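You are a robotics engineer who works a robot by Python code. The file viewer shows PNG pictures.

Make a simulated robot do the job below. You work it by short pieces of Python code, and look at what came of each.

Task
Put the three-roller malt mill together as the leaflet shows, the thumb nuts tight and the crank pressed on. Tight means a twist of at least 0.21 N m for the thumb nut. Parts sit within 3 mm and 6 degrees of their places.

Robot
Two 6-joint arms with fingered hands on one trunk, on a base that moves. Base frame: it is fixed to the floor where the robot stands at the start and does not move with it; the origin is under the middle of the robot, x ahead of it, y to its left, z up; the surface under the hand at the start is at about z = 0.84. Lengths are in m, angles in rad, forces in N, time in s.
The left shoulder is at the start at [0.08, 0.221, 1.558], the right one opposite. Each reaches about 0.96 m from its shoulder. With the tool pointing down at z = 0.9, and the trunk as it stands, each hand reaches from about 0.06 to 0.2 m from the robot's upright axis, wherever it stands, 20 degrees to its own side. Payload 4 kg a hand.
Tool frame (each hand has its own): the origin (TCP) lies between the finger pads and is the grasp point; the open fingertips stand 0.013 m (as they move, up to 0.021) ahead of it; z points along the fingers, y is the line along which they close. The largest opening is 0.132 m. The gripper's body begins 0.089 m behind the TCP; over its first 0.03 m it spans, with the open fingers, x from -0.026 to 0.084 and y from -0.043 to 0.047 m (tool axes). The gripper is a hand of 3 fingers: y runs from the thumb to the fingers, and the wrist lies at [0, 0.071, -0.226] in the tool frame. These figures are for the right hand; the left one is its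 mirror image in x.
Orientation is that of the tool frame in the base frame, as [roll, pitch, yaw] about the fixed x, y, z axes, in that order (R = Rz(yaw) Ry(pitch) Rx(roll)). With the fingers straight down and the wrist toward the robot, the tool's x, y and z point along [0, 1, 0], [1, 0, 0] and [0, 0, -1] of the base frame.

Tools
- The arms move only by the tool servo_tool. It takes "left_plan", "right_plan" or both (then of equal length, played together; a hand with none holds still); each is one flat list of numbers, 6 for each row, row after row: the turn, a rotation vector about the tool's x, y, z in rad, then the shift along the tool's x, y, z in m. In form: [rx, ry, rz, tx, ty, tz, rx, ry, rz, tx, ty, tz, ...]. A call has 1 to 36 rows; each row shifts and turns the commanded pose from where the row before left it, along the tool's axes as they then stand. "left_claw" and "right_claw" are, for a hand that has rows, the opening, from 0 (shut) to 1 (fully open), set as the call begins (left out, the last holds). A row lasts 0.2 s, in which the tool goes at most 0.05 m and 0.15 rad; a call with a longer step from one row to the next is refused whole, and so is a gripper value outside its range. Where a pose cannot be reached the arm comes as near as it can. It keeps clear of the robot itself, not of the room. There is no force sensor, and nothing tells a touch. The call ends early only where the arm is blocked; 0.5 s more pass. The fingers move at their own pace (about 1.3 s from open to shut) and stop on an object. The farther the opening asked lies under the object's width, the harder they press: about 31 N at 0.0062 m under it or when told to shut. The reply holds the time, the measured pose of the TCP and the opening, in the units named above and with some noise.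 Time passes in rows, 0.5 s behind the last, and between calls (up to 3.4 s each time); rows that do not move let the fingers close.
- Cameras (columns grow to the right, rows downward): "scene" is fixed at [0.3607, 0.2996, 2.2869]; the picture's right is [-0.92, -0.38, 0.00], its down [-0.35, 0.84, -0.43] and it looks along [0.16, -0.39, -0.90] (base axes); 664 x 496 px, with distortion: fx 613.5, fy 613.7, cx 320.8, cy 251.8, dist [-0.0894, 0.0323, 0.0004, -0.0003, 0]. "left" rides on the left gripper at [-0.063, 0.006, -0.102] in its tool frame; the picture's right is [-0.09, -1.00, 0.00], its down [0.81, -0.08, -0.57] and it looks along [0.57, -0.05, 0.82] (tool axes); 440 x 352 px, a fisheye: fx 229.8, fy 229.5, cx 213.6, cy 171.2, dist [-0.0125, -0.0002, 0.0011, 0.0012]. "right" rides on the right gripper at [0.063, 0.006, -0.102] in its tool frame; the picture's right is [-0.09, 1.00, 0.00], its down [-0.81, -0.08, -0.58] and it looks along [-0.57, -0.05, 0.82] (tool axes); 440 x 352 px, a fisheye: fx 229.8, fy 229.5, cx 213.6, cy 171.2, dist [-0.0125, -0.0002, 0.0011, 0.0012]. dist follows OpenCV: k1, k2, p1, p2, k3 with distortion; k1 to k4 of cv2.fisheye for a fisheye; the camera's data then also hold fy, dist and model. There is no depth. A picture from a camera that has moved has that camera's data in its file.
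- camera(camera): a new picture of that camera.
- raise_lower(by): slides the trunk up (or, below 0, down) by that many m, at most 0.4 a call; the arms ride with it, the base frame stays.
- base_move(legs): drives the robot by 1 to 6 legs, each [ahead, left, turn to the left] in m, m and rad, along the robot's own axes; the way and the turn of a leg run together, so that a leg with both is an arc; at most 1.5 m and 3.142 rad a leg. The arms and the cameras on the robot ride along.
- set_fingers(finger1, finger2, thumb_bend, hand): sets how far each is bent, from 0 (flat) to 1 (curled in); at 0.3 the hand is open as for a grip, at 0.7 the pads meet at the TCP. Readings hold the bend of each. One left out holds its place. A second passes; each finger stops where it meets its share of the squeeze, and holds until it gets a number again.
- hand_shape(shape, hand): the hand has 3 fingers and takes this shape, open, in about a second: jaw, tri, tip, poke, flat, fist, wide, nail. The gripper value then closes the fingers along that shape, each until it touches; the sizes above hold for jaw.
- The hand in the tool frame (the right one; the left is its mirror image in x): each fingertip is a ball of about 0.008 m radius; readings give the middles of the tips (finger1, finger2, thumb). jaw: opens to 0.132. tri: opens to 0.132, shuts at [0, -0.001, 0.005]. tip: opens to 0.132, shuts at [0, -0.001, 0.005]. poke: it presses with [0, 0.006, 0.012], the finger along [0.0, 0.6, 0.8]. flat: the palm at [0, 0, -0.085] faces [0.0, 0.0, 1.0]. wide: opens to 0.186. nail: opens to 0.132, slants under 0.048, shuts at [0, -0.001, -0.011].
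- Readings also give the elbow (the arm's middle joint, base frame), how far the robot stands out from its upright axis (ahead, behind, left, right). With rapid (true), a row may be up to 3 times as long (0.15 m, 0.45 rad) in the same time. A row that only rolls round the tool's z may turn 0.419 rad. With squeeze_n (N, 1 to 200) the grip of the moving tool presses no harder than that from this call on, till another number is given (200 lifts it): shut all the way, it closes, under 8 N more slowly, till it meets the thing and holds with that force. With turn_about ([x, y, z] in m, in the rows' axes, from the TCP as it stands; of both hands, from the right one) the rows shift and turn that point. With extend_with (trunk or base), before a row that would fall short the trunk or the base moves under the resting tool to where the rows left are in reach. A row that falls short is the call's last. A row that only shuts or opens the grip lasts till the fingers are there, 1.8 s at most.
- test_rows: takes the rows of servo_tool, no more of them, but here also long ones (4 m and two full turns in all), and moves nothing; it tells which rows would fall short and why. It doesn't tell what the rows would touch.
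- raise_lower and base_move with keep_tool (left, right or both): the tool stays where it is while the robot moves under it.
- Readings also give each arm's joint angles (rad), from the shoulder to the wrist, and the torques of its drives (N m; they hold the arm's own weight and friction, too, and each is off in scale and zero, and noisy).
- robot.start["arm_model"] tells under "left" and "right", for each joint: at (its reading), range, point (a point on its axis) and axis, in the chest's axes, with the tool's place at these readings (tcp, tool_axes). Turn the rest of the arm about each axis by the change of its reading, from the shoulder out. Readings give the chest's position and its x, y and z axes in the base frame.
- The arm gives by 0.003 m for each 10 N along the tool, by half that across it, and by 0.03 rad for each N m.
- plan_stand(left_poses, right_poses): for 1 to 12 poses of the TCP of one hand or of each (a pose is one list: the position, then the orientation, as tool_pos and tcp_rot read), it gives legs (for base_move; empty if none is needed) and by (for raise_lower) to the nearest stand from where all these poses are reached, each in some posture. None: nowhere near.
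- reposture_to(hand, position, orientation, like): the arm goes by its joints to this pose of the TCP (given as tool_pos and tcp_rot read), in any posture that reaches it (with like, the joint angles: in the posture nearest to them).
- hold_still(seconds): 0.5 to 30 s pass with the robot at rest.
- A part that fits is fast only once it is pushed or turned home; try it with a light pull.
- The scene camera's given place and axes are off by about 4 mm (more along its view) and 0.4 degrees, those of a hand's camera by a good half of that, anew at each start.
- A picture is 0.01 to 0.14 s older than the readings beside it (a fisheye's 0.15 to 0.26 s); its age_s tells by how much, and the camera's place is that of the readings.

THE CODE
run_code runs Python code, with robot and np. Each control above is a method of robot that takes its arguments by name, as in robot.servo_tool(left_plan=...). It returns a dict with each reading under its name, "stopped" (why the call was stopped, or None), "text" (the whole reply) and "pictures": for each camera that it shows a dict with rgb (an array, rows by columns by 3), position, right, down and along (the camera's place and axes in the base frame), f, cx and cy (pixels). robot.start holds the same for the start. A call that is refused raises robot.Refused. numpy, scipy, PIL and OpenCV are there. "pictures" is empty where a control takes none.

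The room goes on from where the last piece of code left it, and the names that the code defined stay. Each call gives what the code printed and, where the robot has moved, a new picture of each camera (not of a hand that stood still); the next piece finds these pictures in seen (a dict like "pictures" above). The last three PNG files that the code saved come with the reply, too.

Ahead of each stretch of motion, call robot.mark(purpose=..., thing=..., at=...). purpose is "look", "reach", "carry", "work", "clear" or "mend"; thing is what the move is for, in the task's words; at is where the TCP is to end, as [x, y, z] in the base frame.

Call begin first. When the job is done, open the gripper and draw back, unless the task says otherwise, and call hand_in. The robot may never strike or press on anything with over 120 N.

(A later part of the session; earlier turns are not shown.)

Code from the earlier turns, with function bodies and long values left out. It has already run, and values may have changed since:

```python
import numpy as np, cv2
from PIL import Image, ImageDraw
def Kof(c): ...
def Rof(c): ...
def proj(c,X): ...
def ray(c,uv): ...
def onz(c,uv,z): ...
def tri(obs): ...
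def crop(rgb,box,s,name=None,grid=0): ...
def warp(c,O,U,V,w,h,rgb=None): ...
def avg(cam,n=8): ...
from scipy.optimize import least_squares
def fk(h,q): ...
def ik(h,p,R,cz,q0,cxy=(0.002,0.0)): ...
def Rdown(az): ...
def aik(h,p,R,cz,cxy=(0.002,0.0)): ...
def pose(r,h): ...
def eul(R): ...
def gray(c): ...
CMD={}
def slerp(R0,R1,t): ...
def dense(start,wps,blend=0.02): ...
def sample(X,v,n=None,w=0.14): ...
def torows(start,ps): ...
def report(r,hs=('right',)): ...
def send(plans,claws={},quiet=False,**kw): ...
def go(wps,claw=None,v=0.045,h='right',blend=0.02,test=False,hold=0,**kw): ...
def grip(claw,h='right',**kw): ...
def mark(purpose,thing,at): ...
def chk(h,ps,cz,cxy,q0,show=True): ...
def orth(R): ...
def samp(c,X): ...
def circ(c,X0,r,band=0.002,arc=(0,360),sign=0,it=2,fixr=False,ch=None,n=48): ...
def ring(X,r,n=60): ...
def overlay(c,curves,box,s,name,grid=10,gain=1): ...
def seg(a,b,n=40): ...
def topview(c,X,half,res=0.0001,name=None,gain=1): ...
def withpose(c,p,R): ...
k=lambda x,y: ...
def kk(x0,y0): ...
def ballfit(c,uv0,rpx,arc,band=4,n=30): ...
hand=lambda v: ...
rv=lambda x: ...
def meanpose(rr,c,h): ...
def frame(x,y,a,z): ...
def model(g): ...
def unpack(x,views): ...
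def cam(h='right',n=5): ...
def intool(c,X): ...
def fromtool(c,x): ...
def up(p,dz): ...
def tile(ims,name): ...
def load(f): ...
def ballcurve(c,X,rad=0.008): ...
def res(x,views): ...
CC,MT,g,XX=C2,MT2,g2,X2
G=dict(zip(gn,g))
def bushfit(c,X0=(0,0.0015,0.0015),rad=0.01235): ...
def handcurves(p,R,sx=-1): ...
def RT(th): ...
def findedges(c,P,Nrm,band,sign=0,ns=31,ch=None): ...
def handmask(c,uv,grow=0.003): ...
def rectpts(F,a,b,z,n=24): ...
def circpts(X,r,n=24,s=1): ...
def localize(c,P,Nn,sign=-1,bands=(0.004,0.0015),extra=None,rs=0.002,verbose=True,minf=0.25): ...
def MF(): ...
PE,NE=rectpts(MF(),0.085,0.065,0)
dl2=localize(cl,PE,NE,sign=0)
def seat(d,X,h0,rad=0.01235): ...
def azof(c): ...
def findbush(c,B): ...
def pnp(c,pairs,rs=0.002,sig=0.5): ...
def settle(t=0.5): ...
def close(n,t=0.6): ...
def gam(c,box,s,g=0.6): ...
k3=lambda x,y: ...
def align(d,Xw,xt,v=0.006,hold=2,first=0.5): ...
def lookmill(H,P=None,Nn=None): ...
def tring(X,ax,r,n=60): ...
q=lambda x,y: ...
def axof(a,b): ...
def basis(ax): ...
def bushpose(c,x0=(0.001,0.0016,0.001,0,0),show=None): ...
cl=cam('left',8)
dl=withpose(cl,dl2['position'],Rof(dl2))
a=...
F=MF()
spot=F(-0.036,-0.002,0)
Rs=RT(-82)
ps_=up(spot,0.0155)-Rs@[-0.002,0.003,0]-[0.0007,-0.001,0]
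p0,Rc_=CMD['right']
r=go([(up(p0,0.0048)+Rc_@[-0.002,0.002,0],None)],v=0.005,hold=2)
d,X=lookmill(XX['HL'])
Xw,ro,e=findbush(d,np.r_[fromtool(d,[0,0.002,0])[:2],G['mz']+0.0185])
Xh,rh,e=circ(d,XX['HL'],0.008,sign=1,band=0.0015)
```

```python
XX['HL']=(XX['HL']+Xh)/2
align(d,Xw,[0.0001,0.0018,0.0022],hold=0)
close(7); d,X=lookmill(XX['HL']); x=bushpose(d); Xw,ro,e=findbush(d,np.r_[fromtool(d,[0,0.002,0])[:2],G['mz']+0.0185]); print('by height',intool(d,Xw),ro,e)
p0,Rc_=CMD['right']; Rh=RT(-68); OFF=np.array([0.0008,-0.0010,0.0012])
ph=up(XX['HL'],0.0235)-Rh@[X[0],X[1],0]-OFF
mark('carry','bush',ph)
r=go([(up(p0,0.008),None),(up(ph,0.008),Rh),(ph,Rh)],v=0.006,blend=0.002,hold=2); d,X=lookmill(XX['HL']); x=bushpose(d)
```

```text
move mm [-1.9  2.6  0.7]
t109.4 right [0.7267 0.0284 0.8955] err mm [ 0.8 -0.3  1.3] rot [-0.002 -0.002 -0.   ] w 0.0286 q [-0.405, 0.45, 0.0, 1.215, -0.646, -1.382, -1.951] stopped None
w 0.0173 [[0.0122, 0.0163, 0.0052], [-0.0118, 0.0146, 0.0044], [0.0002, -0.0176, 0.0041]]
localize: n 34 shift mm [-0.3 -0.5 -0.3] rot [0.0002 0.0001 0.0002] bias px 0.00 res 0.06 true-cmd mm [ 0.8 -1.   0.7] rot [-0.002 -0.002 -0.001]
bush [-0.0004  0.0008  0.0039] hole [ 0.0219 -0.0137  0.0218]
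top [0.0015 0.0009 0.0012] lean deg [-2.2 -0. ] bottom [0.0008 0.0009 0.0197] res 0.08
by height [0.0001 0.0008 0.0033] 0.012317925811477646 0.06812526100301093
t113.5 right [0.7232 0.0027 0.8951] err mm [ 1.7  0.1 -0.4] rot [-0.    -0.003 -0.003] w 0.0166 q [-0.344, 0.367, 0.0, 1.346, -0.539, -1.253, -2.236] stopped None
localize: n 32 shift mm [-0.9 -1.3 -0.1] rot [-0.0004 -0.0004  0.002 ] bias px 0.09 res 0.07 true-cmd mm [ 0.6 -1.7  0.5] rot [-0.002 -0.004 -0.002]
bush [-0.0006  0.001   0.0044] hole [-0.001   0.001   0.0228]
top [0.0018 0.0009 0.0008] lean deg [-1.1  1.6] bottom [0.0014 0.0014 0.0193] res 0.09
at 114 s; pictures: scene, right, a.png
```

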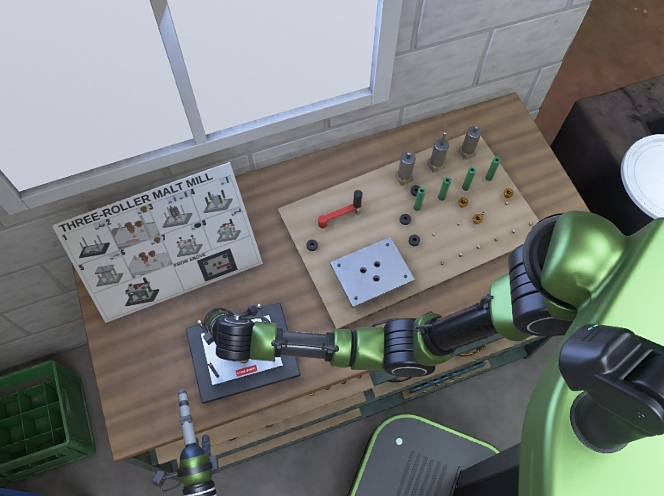

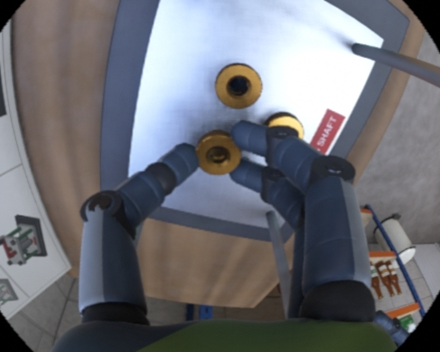

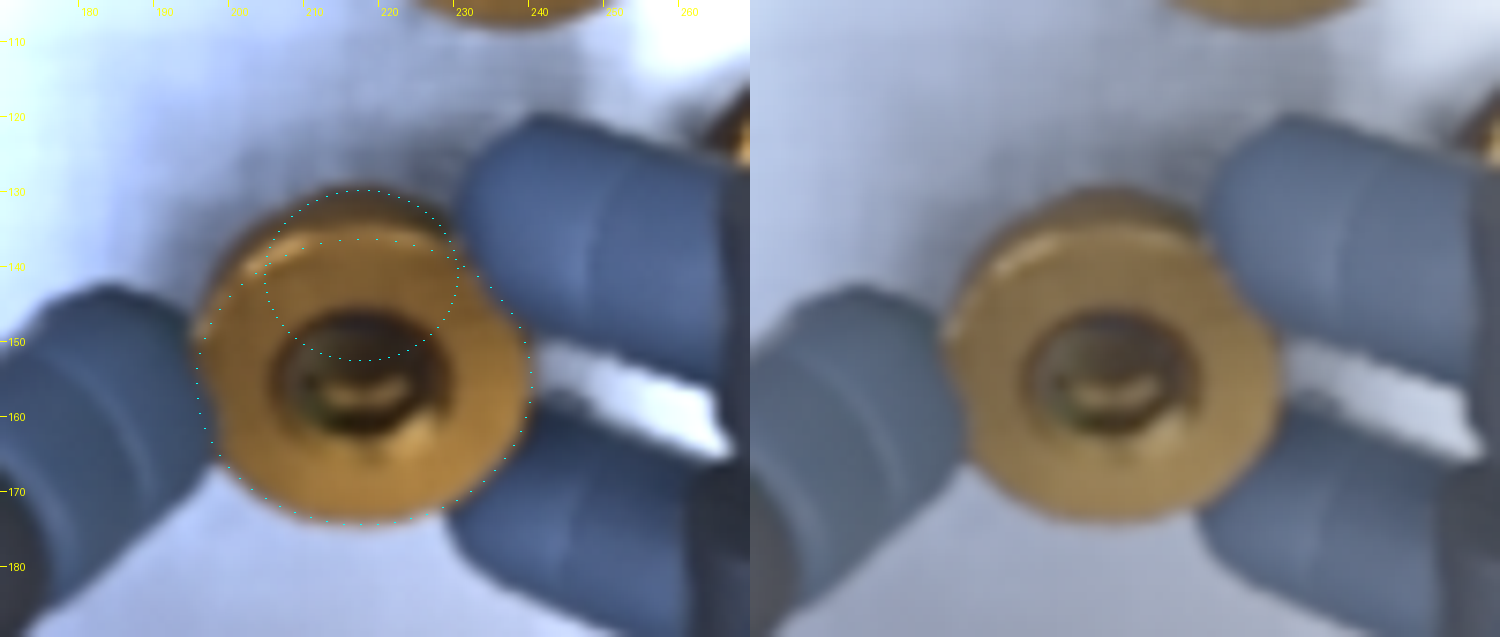

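```python
bt=np.array([0.0004,0.0009,0])
align(d,XX['HL'],bt+[0,0,0.0230],v=0.003); d,X=lookmill(XX['HL']); x=bushpose(d)
```

```text
move mm [0.6 1.3 0.2]
t114.4 right [0.7253 0.0047 0.8956] err mm [ 3.2  0.8 -0.1] rot [-0.    -0.003 -0.003] w 0.0166 q [-0.346, 0.37, 0.0, 1.34, -0.539, -1.251, -2.234] stopped None
localize: n 31 shift mm [-1.8 -1.6  0.1] rot [-0.0003 -0.0007  0.0019] bias px 0.07 res 0.06 true-cmd mm [ 0.9 -2.2  0.4] rot [-0.002 -0.004 -0.003]
bush [-0.0008  0.001   0.0046] hole [0.0001 0.0015 0.0229]
top [0.0018 0.0009 0.0007] lean deg [-1.1  1.7] bottom [0.0015 0.0014 0.0192] res 0.09
at 114 s; pictures: scene, a.png
```

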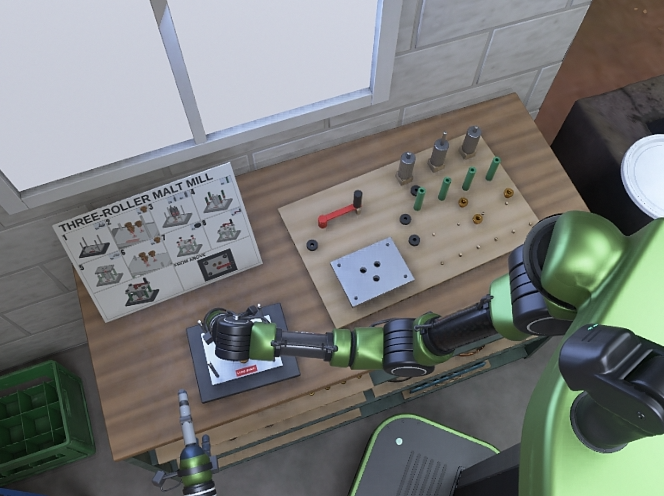

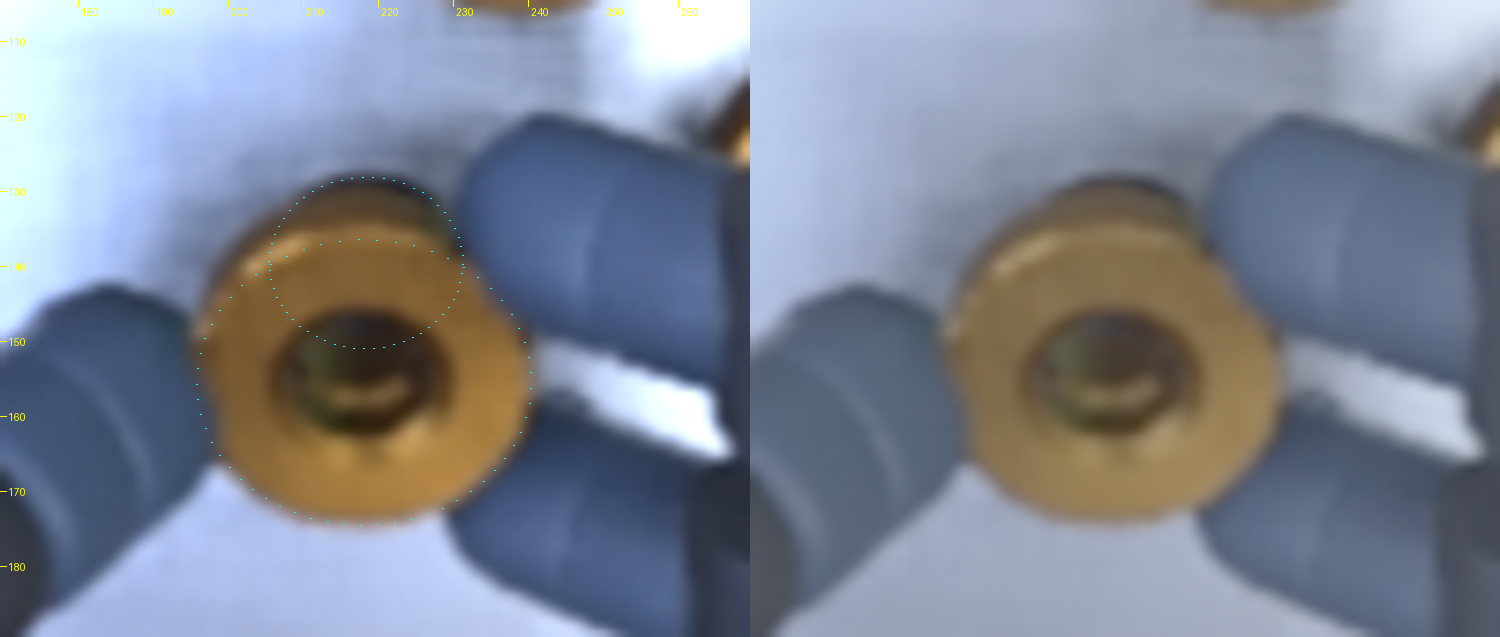

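```python
def crescent(d,H,r=0.0082):
    "dark gap between the shank and the hole's near rim, in mm, by angle about the tool's x"
    out=[]
    for a in (-45,-30,-15,0,15,30,45):
        u=d['tp'][1]@[np.cos(np.radians(a)),np.sin(np.radians(a)),0]; u[2]=0; t=np.linspace(-0.003,0.0,31)
        v,_=samp(d,H+u*(r+t)[:,None]); ref=v[:5,0].mean(); out.append(round(float(np.clip(1-v[:,0]/ref,0,1).sum()*0.1),2))
    return out
print(crescent(d,XX['HL']))
p0,Rc_=CMD['right']
r=go([(p0+[-0.0006,0.0001,0],None)],v=0.003,hold=2); d,X=lookmill(XX['HL']); print(crescent(d,XX['HL']))
```

```text
[0.4, 0.26, 0.36, 0.38, 0.54, 0.64, 0.51]
t115.1 right [0.7225 0.0035 0.8954] err mm [ 1.  -0.5 -0.3] rot [-0.002 -0.002 -0.003] w 0.0166 q [-0.347, 0.367, 0.0, 1.346, -0.541, -1.255, -2.234] stopped None
localize: n 30 shift mm [-1.  -1.4  0.3] rot [-0.0003 -0.0005  0.0009] bias px 0.04 res 0.07 true-cmd mm [ 0.7 -1.5  0.2] rot [-0.004 -0.003 -0.003]
bush [-0.0008  0.001   0.0047] hole [0.0003 0.0004 0.0227]
[0.53, 0.46, 0.6, 0.49, 0.36, 0.46, 0.47]
at 115 s; pictures: scene, a.png
```

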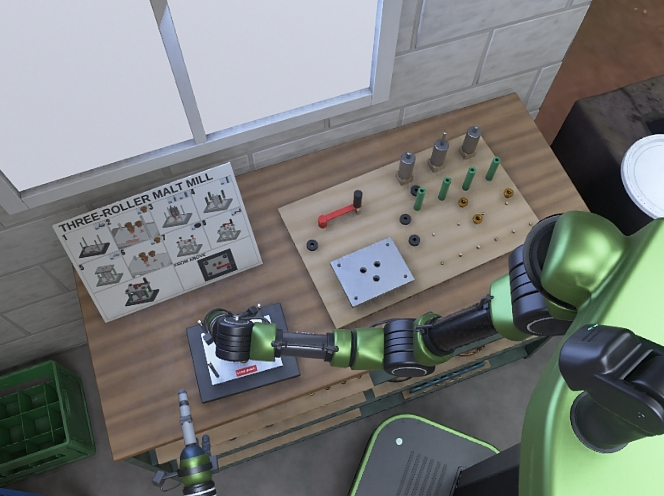

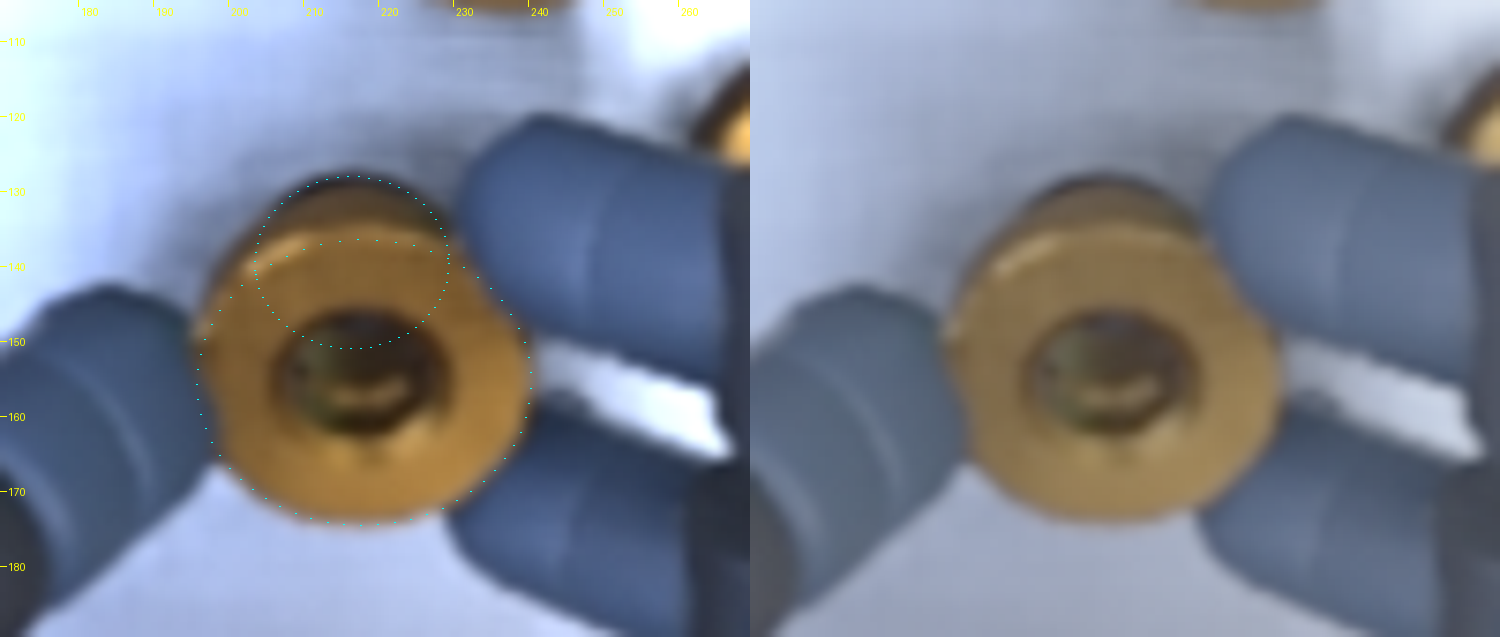

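```python
p0,Rc_=CMD['right']
r=go([(p0+[0.0002,-0.0002,-0.0026],None)],v=0.0015,hold=2); print(r['right_fingertips'],r['right_joint torques']); d,X=lookmill(XX['HL']); x=bushpose(d)
```

```text
t116.4 right [0.7232 0.0047 0.8933] err mm [1.5 0.9 0.2] rot [-0.    -0.003 -0.003] w 0.0166 q [-0.347, 0.368, 0.0, 1.339, -0.541, -1.248, -2.231] stopped None
[[0.0122, 0.0163, 0.0052], [-0.0118, 0.0146, 0.0044], [-0.0007, -0.0166, 0.004]] [0.27, 15.7, 0.49, 7.63, -0.43, 0.09, 0.03]
localize: n 29 shift mm [-1.  -1.8 -0.2] rot [-0.0003  0.0002  0.0007] bias px 0.02 res 0.08 true-cmd mm [ 0.7 -1.2  0.8] rot [-0.003 -0.002 -0.003]
bush [-0.0005  0.001   0.0042] hole [0.0006 0.0004 0.0206]
top [0.0018 0.0009 0.0008] lean deg [-1.3  1.6] bottom [0.0013 0.0014 0.0193] res 0.09
at 116 s; pictures: scene, a.png
```

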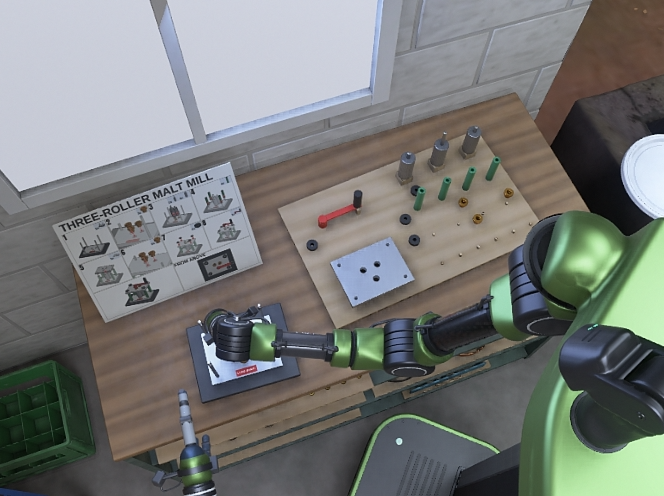

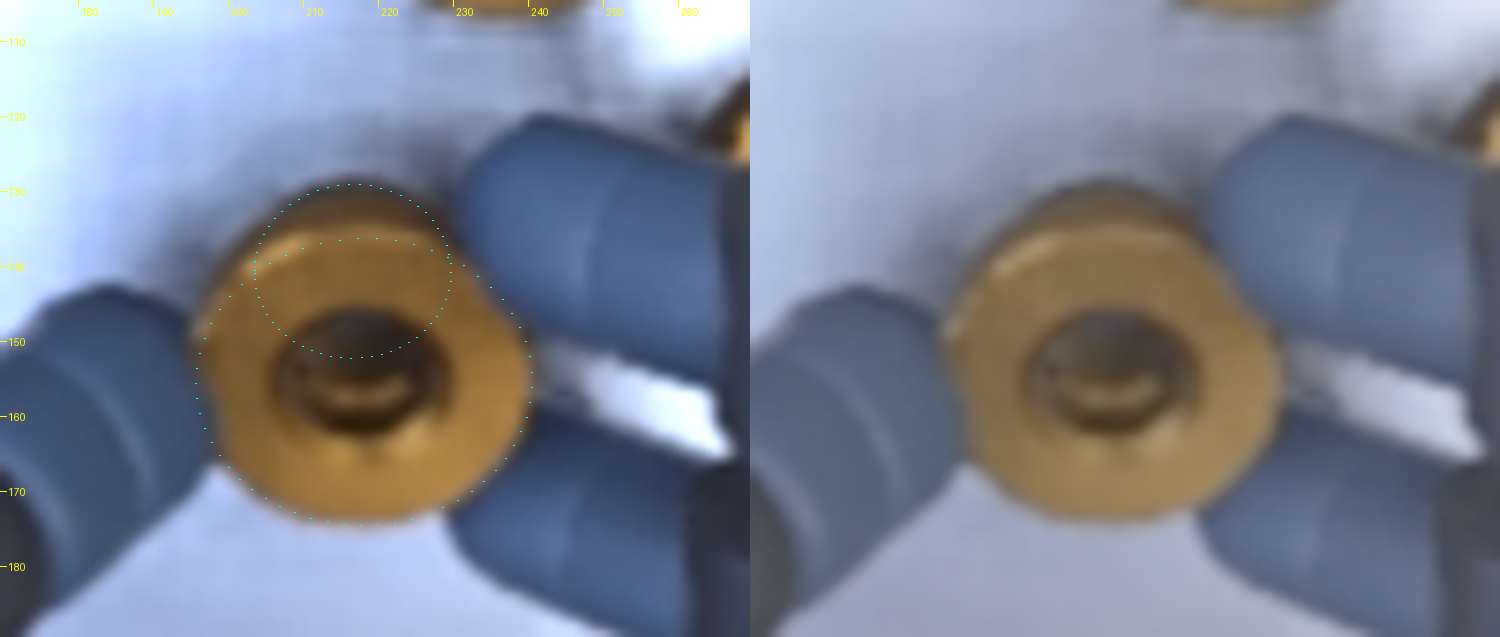

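```python
p0,Rc_=CMD['right']
r=go([(up(p0,-0.0045),None)],v=0.002,hold=1); d,X=lookmill(XX['HL']); x=bushpose(d)
if abs(x[3])<0.08 and abs(x[4])<0.1 and intool(d,XX['HL'])[2]<0.018:
    mark('clear','bush',up(p0,0.02))
    r=grip(0.2); r=go([(up(p0,0.025),None)],v=0.015,hold=1)
    c=cam(); d=localize(c,PE,NE)
    overlay(d,[ring(up(XX[n],0.0075),0.01235) for n in ('HF','HR','HL')],(170,40,330,170),6,'a.png',gain=1.2)
```

```text
t117.8 right [0.7235 0.0038 0.8886] err mm [ 1.8 -0.  -0. ] rot [-0.002 -0.002 -0.003] w 0.0166 q [-0.347, 0.368, 0.0, 1.323, -0.545, -1.237, -2.222] stopped None
localize: n 29 shift mm [-2.1 -1.2 -0. ] rot [-0.0003  0.0003  0.0008] bias px 0.04 res 0.06 true-cmd mm [ 0.7 -1.   0.4] rot [-0.004 -0.002 -0.003]
bush [-0.0003  0.001   0.004 ] hole [0.0007 0.0003 0.0158]
top [0.0018 0.0009 0.0006] lean deg [-0.7  1.4] bottom [0.0016 0.0014 0.0191] res 0.09
t118.9 right [0.7237 0.0036 0.8889] err mm [ 2.  -0.2  0.3] rot [-0.    -0.003 -0.003] w 0.0255 q [-0.347, 0.368, 0.0, 1.325, -0.545, -1.237, -2.224] stopped None
t120.1 right [0.7241 0.0038 0.9188] err mm [ 2.4 -0.   0.7] rot [-0.    -0.003 -0.001] w 0.0249 q [-0.347, 0.372, 0.0, 1.405, -0.531, -1.307, -2.267] stopped None
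localize: n 44 shift mm [-1.8 -1.  -3.9] rot [ 0.0007 -0.0007  0.0001] bias px 0.17 res 0.08 true-cmd mm [ 0.3 -1.4 -3. ] rot [-0.001 -0.005 -0.003]
at 120 s; pictures: scene, right, a.png
```

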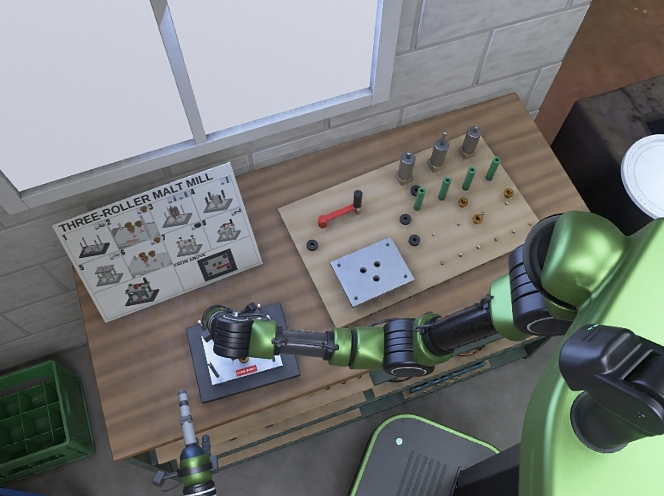

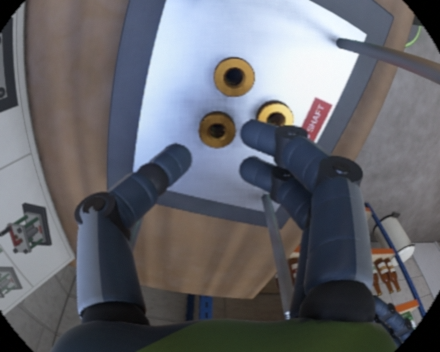

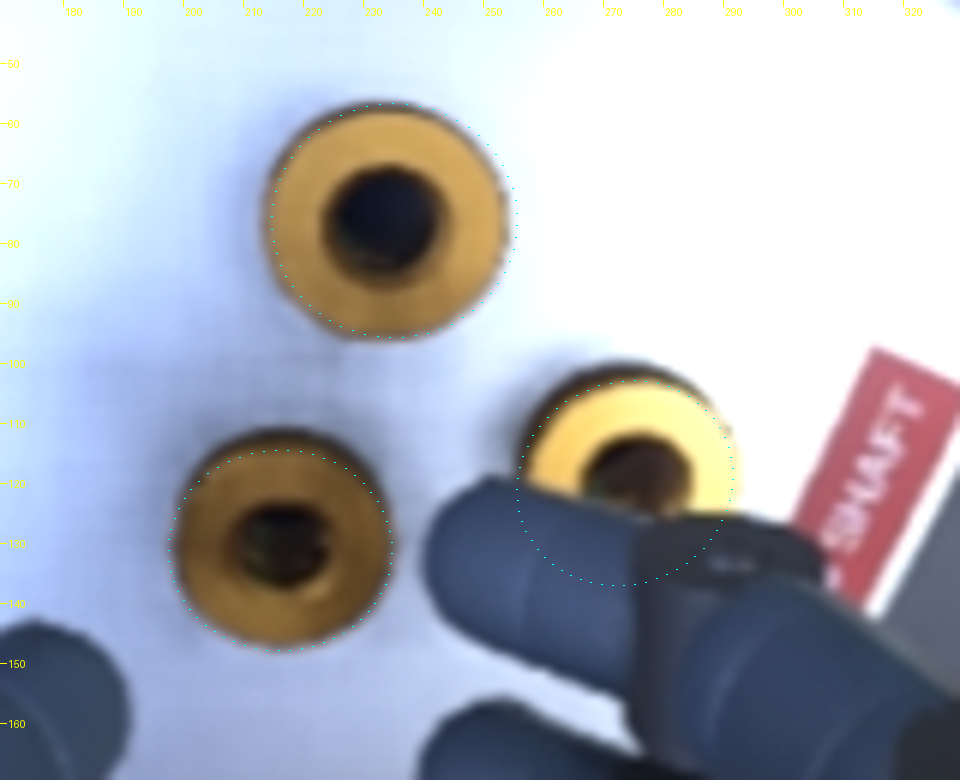

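```python
cT=withpose(d,*MT['right'])
def onx(c,uv,x): v=ray(c,uv); return c['position']+v*(x-c['position'][0])/v[0]
for nm,uv in dict(PIP_15=(349,168),DIP_15=(283,131),PIP_38=(351,170),DIP_38=(302,133),PIP_53=(358,171),DIP_53=(314,133),PIP_132=(372,174),DIP_132=(356,134),PIPout_38=(371,176),PIPout_53=(379,178),PIPout_132=(392,185)).items(): print(nm,onx(cT,uv,0.0225),onx(cT,uv,0.020))
for nm,uv in dict(T_38=(88,207),Tout_38=(67,216),T_53=(82,209),Tout_53=(60,218)).items(): print(nm,onx(cT,uv,0.011))
# roller geometry
for n in ('r1','r2','r3'): print(n,XX[n])
for v in ('R2','R3','R4'):
    for z in (0.956,0.959):
        X,ro,e=circ(CC[v],np.r_[XX['r1'][:2],z],0.018); print(v,z,X,ro,e)
```

```text
PIP_15 [ 0.0225  0.0474 -0.0465] [ 0.02    0.0499 -0.0432]
DIP_15 [ 0.0225  0.0307 -0.0161] [ 0.02    0.0322 -0.011 ]
PIP_38 [ 0.0225  0.0476 -0.0477] [ 0.02    0.0501 -0.0445]
DIP_38 [ 0.0225  0.0386 -0.0188] [ 0.02    0.0406 -0.0139]
PIP_53 [ 0.0225  0.0501 -0.0486] [ 0.02    0.0528 -0.0454]
DIP_53 [ 0.0225  0.0442 -0.0193] [ 0.02    0.0465 -0.0143]
PIP_132 [ 0.0225  0.055  -0.051 ] [ 0.02   0.058 -0.048]
DIP_132 [ 0.0225  0.0655 -0.0213] [ 0.02    0.069  -0.0165]
PIPout_38 [ 0.0225  0.0539 -0.0521] [ 0.02    0.0568 -0.049 ]
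PIPout_53 [ 0.0225  0.0566 -0.0536] [ 0.02    0.0597 -0.0506]
PIPout_132 [ 0.0225  0.0599 -0.0579] [ 0.02    0.0631 -0.0553]
T_38 [ 0.011  -0.0514 -0.0448]
Tout_38 [ 0.011  -0.0601 -0.0502]
T_53 [ 0.011 -0.054 -0.046]
Tout_53 [ 0.011  -0.0635 -0.0514]
r1 [ 0.4988 -0.6047  0.9785]
r2 [ 0.4309 -0.6778  1.0099]
r3 [ 0.3625 -0.7508  0.9786]
R2 0.956 [ 0.5001 -0.6064  0.956 ] 0.019083967052844816 0.21886722301640832
R2 0.959 [ 0.4984 -0.605   0.959 ] 0.01880145347172151 0.25483892597760877
R3 0.956 [ 0.4989 -0.6071  0.956 ] 0.019064878506803273 0.12951985367998814
R3 0.959 [ 0.4983 -0.6047  0.959 ] 0.018853936100049255 0.10746810707373036
R4 0.956 [ 0.4993 -0.6074  0.956 ] 0.01809584262264364 0.18034543865132813
R4 0.959 [ 0.4984 -0.6042  0.959 ] 0.01873502865751169 0.1280763685630216
at 120 s; pictures: none, as the robot has not moved
```

```python
B=np.r_[XX['r1'][:2]+[-0.0004,0],0.9595]; Rg=Rdown(95); pg=B-Rg@[0,0.0012,0]+[0,0,-0.004]; p0=CMD['right'][0]
W=[(np.r_[p0[:2],1.04],None),(np.array([0.62,-0.28,1.04]),Rdown(115)),(up(pg,0.075),Rg),(up(pg,0.025),Rg)]
t=go(W,test=True,blend=0.025)
mark('reach','idler roller',pg)
r=go(W,claw=0.45,hold=2,blend=0.025)
c=cam(); X,ro,e=circ(c,B,0.0187,band=0.004); print(X,ro,e,intool(c,X))
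overlay(c,[ring(X,ro),ring(up(X,-0.08),ro),ring(up(X,0.019),0.005)]+[XX[n] for n in ('nut2','nut3','nut4','s1','s2','r2','knob')],(0,0,440,260),3,'a.png',20,gain=1.3)
```

```text
20 every row is in reach
right fingertips at the last pose, as now bent (base frame): [[0.486, -0.585, 0.974], [0.51, -0.584, 0.974], [0.501, -0.628, 0.976]]
t125.6 right [ 0.5001 -0.6054  0.9799] err mm [ 1.6  0.5 -0.6] rot [ 0.001 -0.005  0.   ] w 0.0584 q [0.899, 0.393, 0.0, 1.557, -0.365, -1.353, -2.59] stopped None
[ 0.4999 -0.6046  0.9595] 0.017843797423685318 0.09372308379931818 [-0.0004  0.0013  0.0211]
at 126 s; pictures: scene, right, a.png
```

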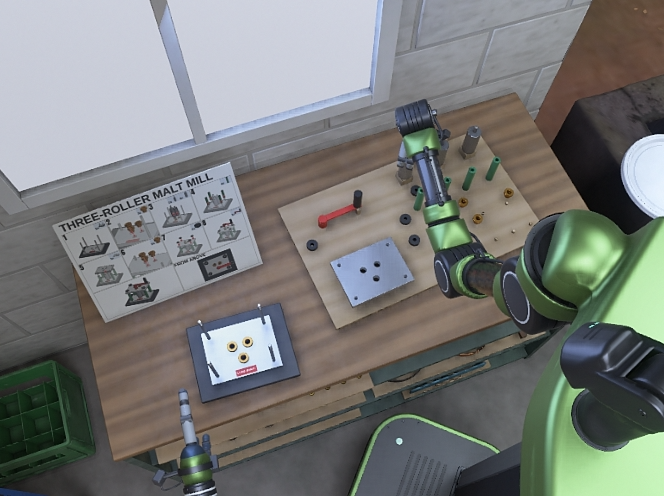

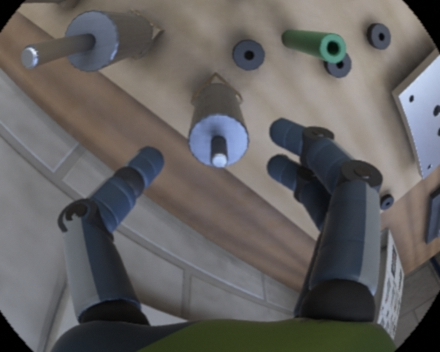

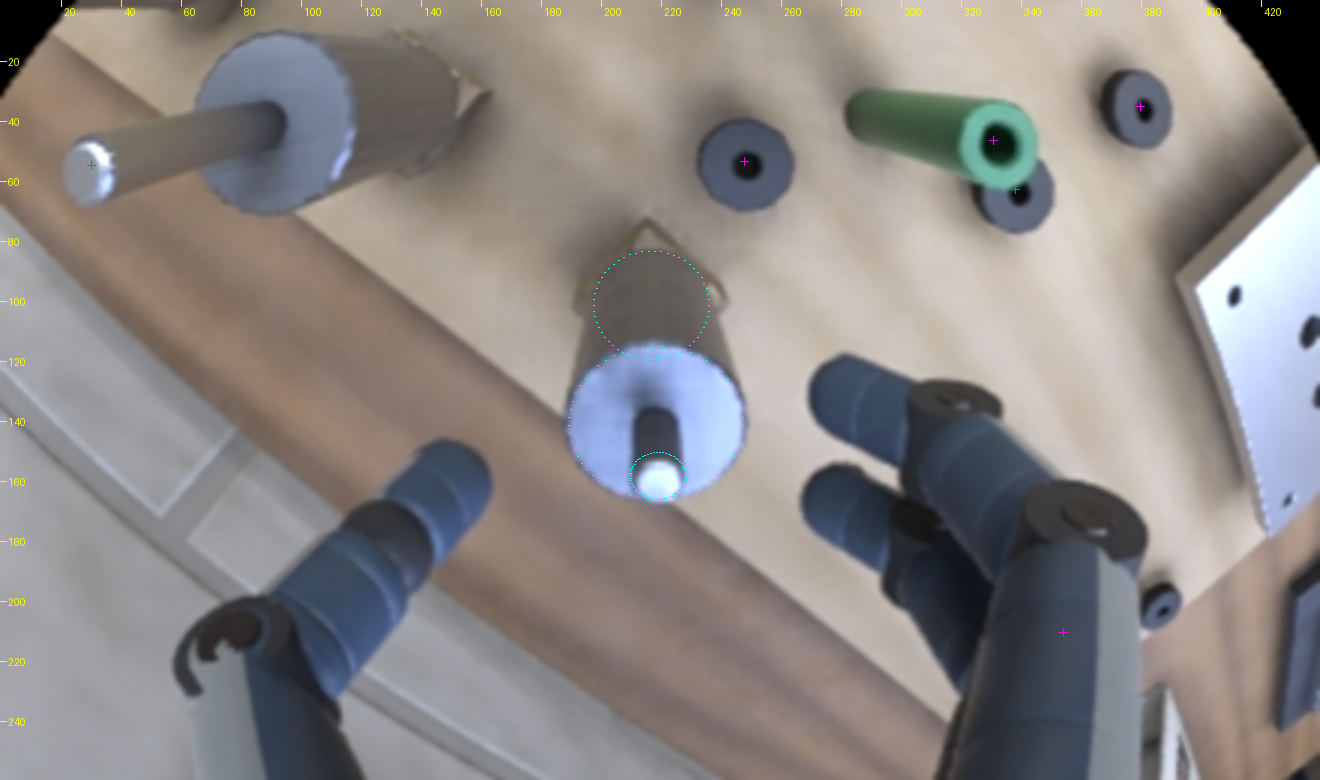

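```python
d=pnp(c,[(XX['nut2'],k3(1019,194)),(XX['nut3'],k3(1144,110)),(XX['nut4'],k3(748,166)),(XX['s1'],k3(998,143)),(XX['pBR'],k3(1235,296)),(XX['cBR'],k3(1195,289)),(XX['cBL'],k3(1268,538)),(XX['nut1'],k3(1163,610))])
X,ro,e=circ(d,B,0.018); print(X,ro,e,intool(d,X)); dr1=d
print('stub top',tri([(d,k3(660,482)),(CC['R4'],k(73,712)),(CC['R3'],k(259,492))]), 'long',tri([(d,k3(88,172)),(CC['R2'],k(281,591)),(CC['S'],(444.3,132.3))]))
for z in (0.957,0.9595,0.962): print(z,circ(d,np.r_[XX['r2'][:2],z],0.018,band=0.004))
align(d,X,[0.0001,0.0012,-0.0050],v=0.012,hold=2)
c0=cam(); close(25); c=cam()
tile([gam(c0,(150,70,290,210),5.5),gam(c,(150,70,290,210),5.5)],'a.png')
```

```text
pnp shift [-0.8 -0.9 -0.7] [-0.001   0.0003 -0.0006] res [-0.1 -0.5 -0.1 -0.1 -0.  -0.4  0.4  0.7 -0.5  0.  -0.3 -0.2  0.5  0.1 -0.3  0.7] true-cmd [ 0.1 -1.1 -0.6]
[ 0.4987 -0.6057  0.9595] 0.017745777479670634 0.08652094598296522 [-0.      0.0014  0.0204]
stub top (array([ 0.4992, -0.6051,  0.9785]), [array([ 0.3, -1. ]), array([0.2, 0.3]), array([-0.1,  0.3])]) long (array([ 0.4308, -0.6776,  1.0107]), [array([ 1.3, -0.5]), array([-0.5,  0.3]), array([-0.,  0.])])
0.957 (array([ 0.4312, -0.6801,  0.957 ]), np.float64(0.018594445937944522), np.float64(0.16738432925566732))
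0.9595 (array([ 0.4313, -0.6787,  0.9595]), np.float64(0.018226491411748723), np.float64(0.15380277222845606))
0.962 (array([ 0.4313, -0.6772,  0.962 ]), np.float64(0.017843297719243686), np.float64(0.17072578220414403))
move mm [  0.2   0.2 -25.4]
t127.0 right [ 0.4999 -0.6061  0.9556] err mm [ 1.1 -0.4  0.5] rot [ 0.001 -0.003  0.   ] w 0.0584 q [0.899, 0.375, 0.0, 1.508, -0.37, -1.29, -2.566] stopped None
w 0.0298 [[0.0118, 0.0227, 0.0053], [-0.0119, 0.0209, 0.005], [-0.0001, -0.0231, 0.0043]]
at 130 s; pictures: scene, right, a.png
```

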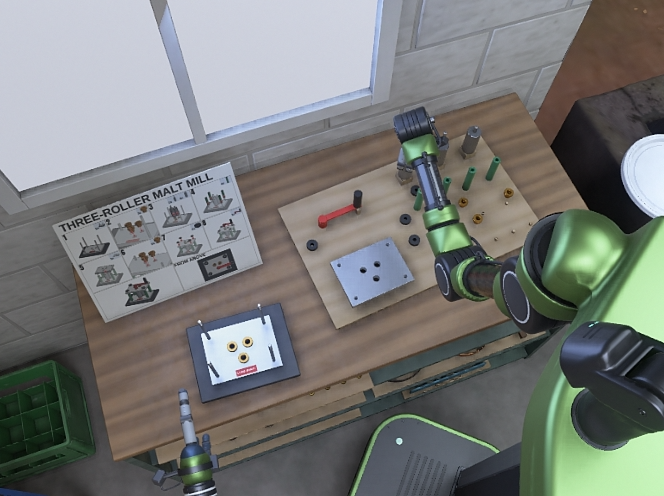

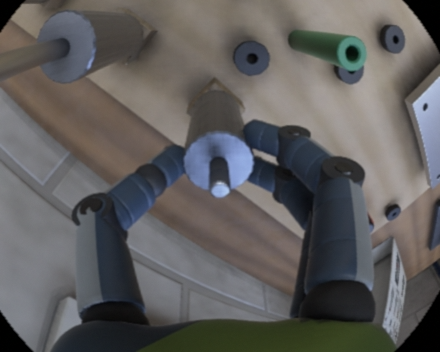

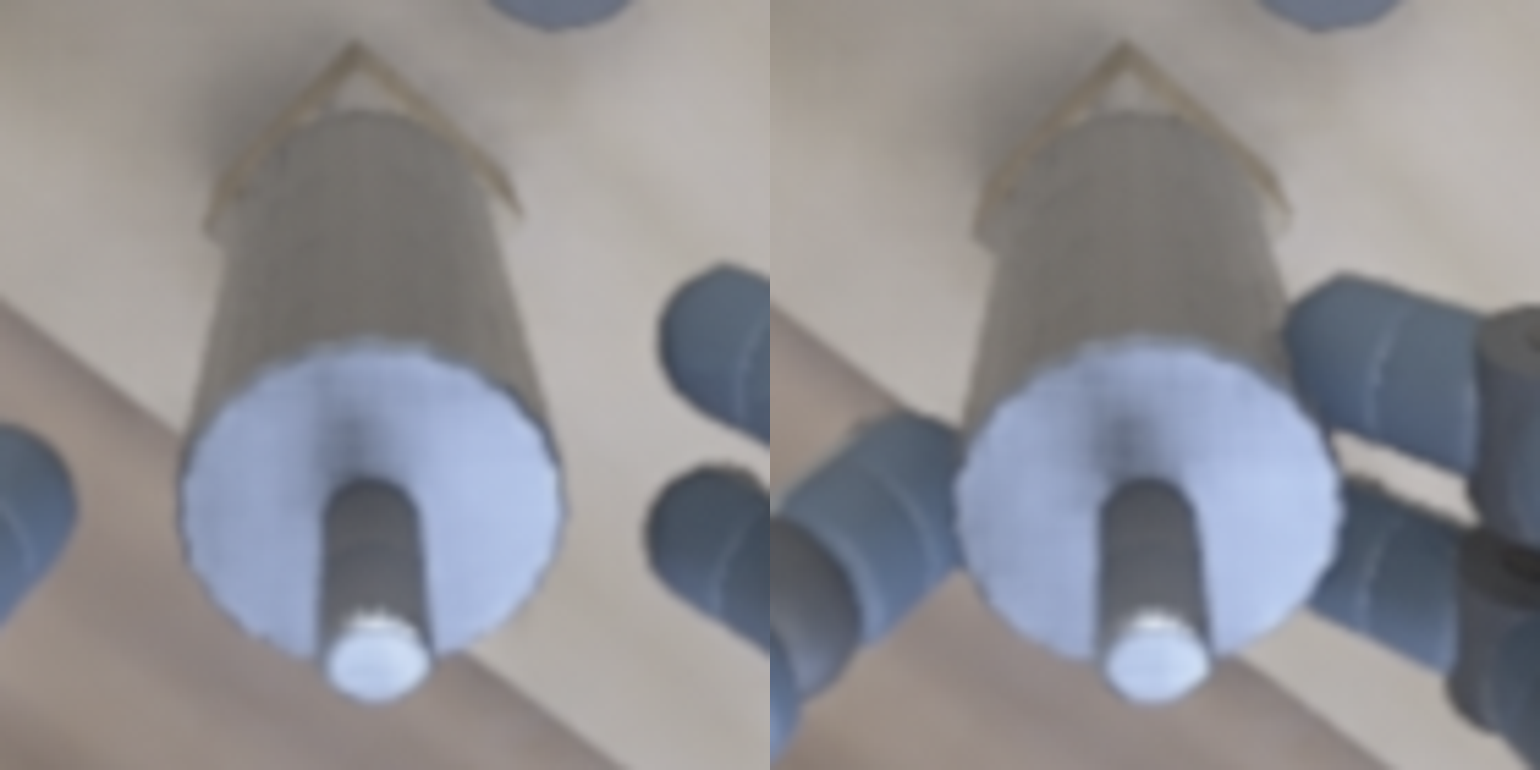

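```python
cr0=c; p0,Rg=CMD['right']; Rh=RT(-85); F=MF(); OFF=np.array([0.0007,-0.0012,0.0005])
ph=np.r_[XX['HL'][:2],0.988]-Rh@[0,0.0014,0]-OFF
W=[(up(p0,0.11),None),(np.r_[F(0.17,0.005,0)[:2],1.05],Rh),(up(ph,0.05),Rh),(ph,Rh)]
t=go(W,test=True,blend=0.02,v=0.04)
mark('carry','idler roller',ph)
r=go([(up(p0,0.026),None)],v=0.012); print(r['right_fingertips'])
c=cam(n=2); gam(c,(150,70,290,210),5).save('b.png')
assert r['right_grip_width']>0.027 and 'short' not in t['text']
r=go(W,v=0.04,hold=3); print(r['right_fingertips'],r['right_joint torques'])
c=cam(n=8); d=localize(c,PE,NE); print(intool(d,XX['HL']))
cl=cam('left',8)
tile([gam(d,(150,50,290,210),5),gam(cl,(150,100,270,200),7).rotate(90,expand=True)],'a.png')
```

```text
23 every row is in reach
right fingertips at the last pose, as now bent (base frame): [[0.699, 0.011, 0.983], [0.717, 0.027, 0.983], [0.739, -0.014, 0.984]]
t131.5 right [ 0.4995 -0.6045  0.9817] err mm [0.7 1.2 0.6] rot [ 0.003 -0.005  0.   ] w 0.0298 q [0.899, 0.389, 0.0, 1.566, -0.365, -1.356, -2.592] stopped None
[[0.0118, 0.0227, 0.0053], [-0.0119, 0.0209, 0.005], [-0.0001, -0.0231, 0.0043]]
t137.5 right [0.7248 0.0013 0.9892] err mm [ 2.8 -1.2  1.7] rot [-0.004 -0.005 -0.002] w 0.0298 q [-0.365, 0.452, 0.0, 1.489, -0.637, -1.607, -2.107] stopped None
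[[0.0118, 0.0227, 0.0053], [-0.0119, 0.0209, 0.005], [0.0001, -0.023, 0.0029]] [1.31, 20.86, 0.34, 9.31, -0.78, 0.3, 0.16]
localize: n 36 shift mm [-0.8  1.  -0.1] rot [-0.0002  0.0004  0.0007] bias px 0.03 res 0.10 true-cmd mm [2.4 0.4 1.7] rot [-0.004 -0.004  0.   ]
[0.0023 0.0021 0.1159]
at 138 s; pictures: scene, right, b.png, a.png
```

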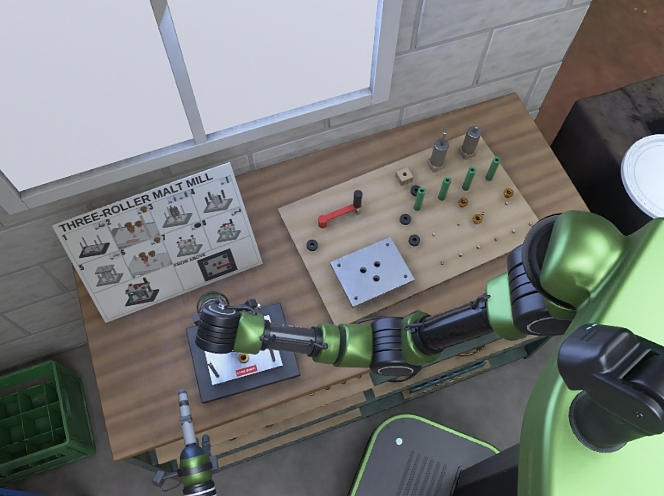

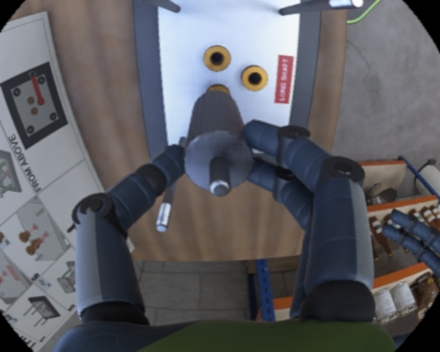

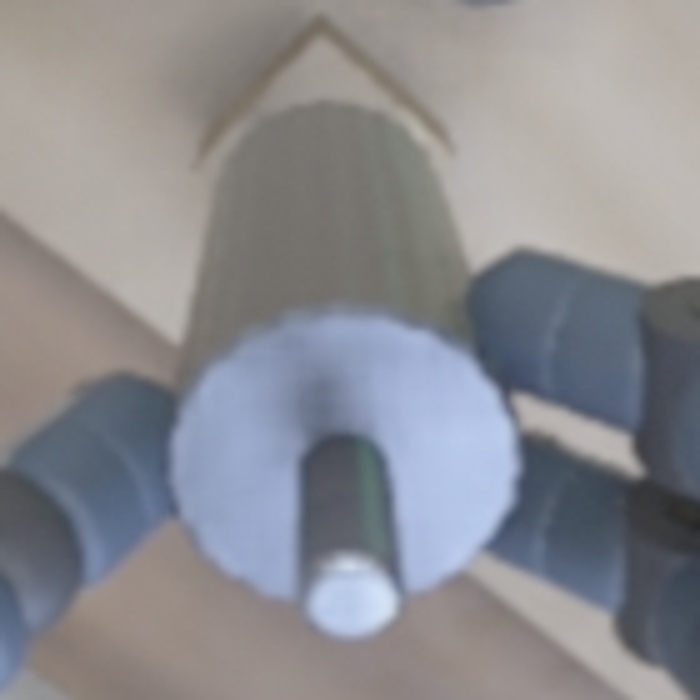

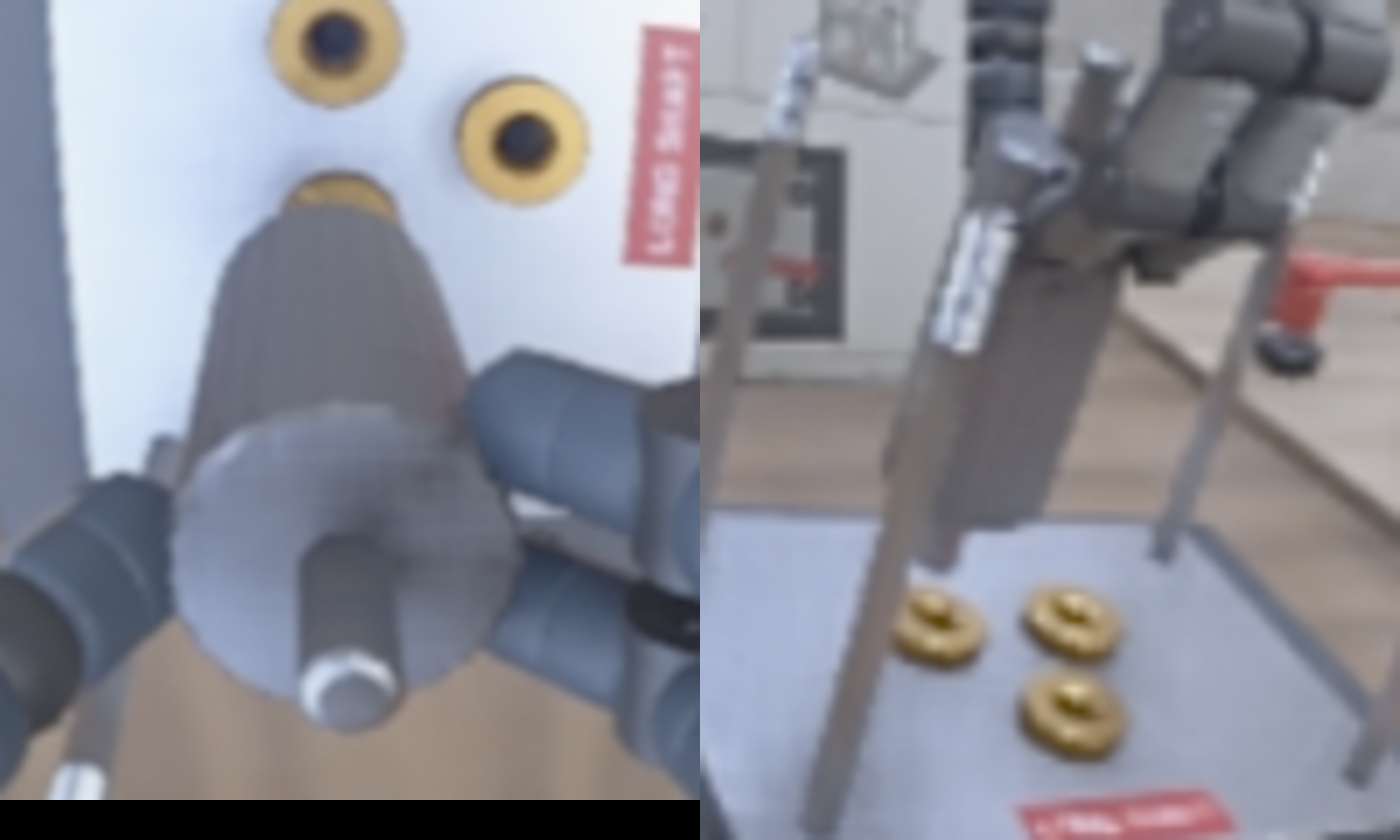

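```python
lib10=r'''
def sidepts(c,X,ax,r,s0,s1,n=14):
    P=[];Nn=[]
    for s in np.linspace(s0,s1,n):
        C=X+ax*s; w=c['position']-C; w=w-ax*(w@ax); D=np.linalg.norm(w); w/=D; t=np.cross(ax,w); a=r/D
        for sg in (-1,1): nn=a*w+sg*np.sqrt(1-a*a)*t; P.append(C+r*nn); Nn.append(nn)
    return np.array(P),np.array(Nn)
def raydist(c,e,X,ax):
    v=ray(c,e); n=np.cross(v,ax); n/=np.linalg.norm(n,axis=1,keepdims=True); return abs(n@(c['position']-X))
def ringdist(c,e,C,ax):
    v=ray(c,e); t=((C-c['position'])@ax)/(v@ax); return np.linalg.norm(c['position']+v*t[:,None]-C,axis=1)
def cylpose(c,x0,rings,sides,bands=(0.003,0.0012),name=None,box=(150,50,290,220),prior=None,freeL=False,quiet=False):
    "rings: (s, r, angles); sides: (r, s0, s1); all in the tool frame, s along the part's axis from its top"
    cT=withpose(c,*MT['right']); x=np.r_[np.array(x0,float),0]
    for band in bands:
        ax=axof(*x[3:5]); a,b=basis(ax); O=[];S=[]
        for s,rr,an in rings:
            t=np.radians(an); dn=np.outer(np.cos(t),a)+np.outer(np.sin(t),b); s_=s+(x[5] if s>0.03 else 0)
            e,w=findedges(cT,x[:3]+ax*s_+rr*dn,dn,band*(1+5*max(s,0))); O.append((s,rr,e[w>0.3*np.percentile(w,60)]))
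        for rr,s0,s1 in sides:
            P,Nn=sidepts(cT,x[:3],ax,rr,s0,s1); e,w=findedges(cT,P,Nn,band); S.append((rr,e[w>0.3*np.percentile(w,60)]))
        def f(x):
            ax=axof(*x[3:5]); o=[ringdist(cT,e,x[:3]+ax*(s+(x[5] if s>0.03 else 0)),ax)-rr for s,rr,e in O]+[raydist(cT,e,x[:3],ax)-rr for rr,e in S]
            o=np.concatenate(o)/0.00015
            return np.r_[o,x[5]/(0.01 if freeL else 1e-5),[] if prior is None else prior(x)]
        s_=least_squares(f,x,loss='cauchy',x_scale=[1e-3]*3+[.01]*2+[1e-3]); x=s_.x
    ax=axof(*x[3:5])
    if not quiet: print('top',x[:3].round(4),'lean deg',np.degrees(x[3:5]).round(2),'dL %.4f'%x[5],'res %.2f'%(np.median(abs(s_.fun))*.15))
    if name:
        im=overlay(cT,[tring(x[:3]+ax*(s+(x[5] if s>0.03 else 0)),ax,rr) for s,rr,an in rings]+[sidepts(cT,x[:3],ax,rr,s0,s1,30)[0] for rr,s0,s1 in sides],box,5,None,0,gain=1.4); dr=ImageDraw.Draw(im)
        for e in [o[2] for o in O]+[o[1] for o in S]:
            for u,v in (e+.5-np.array(box[:2]))*5: dr.ellipse([u-1,v-1,u+1,v+1],fill=(255,0,0))
        name.append(im) if isinstance(name,list) else im.save(name)
    return x[:3],ax
'''
open('lib10.py','w').write(lib10); exec(lib10)
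ims=[0]
RR=[(0.0003,0.0179,np.r_[np.linspace(85,155,12),np.linspace(205,275,12)]),(0.0,0.0177,np.linspace(-60,50,14)),(0.080,0.018,np.linspace(-65,65,20))]; RS=[(0.018,0.018,0.072),(0.00465,-0.017,-0.003)]
zt=c0['tp'][1].T@[0,0,-1.]; print('expected lean',np.degrees(zt[:2]))
cylpose(c0,(0,0.0012,-0.005,0,0),RR,RS,name=ims,freeL=True,prior=lambda x:(x[3:5]-zt[:2])/0.0005)
cylpose(cr0,(0,0.0012,-0.005,0,0),RR,RS,name=ims)
X,ax=cylpose(d,(0,0.0012,-0.005,0,0),RR,RS,name=ims); tile(ims[1:],'a.png')
dl=localize(cl,PE,NE,sign=0)
tw=lambda s,r_:fromtool(d,tring(X+ax*s,ax,r_))
overlay(dl,[tw(0,0.018),tw(0.08,0.018),tw(0.099,0.0047),tw(-0.019,0.0047)]+[ring(up(XX[n],0.0075),0.0122) for n in ('HL','HR','HF')],(160,105,270,185),10,None,0,gain=1.5).rotate(90,expand=True).save('b.png')
```

```text
expected lean [ 0.2127 -0.0206]
top [ 0.0023  0.0005 -0.007 ] lean deg [ 0.22 -0.04] dL -0.0051 res 0.11
top [ 0.0013  0.0011 -0.0064] lean deg [-0.2 -0.3] dL -0.0000 res 0.14
top [ 0.0032  0.0013 -0.0076] lean deg [-1.52 -1.05] dL -0.0000 res 0.10
localize: n 82 shift mm [-0.1 -3.3 -0.5] rot [0.0013 0.0036 0.0015] bias px 0.16 res 0.21 true-cmd mm [ 1.6 -1.7 -3.9] rot [0.    0.005 0.001]
at 138 s; pictures: b.png
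```

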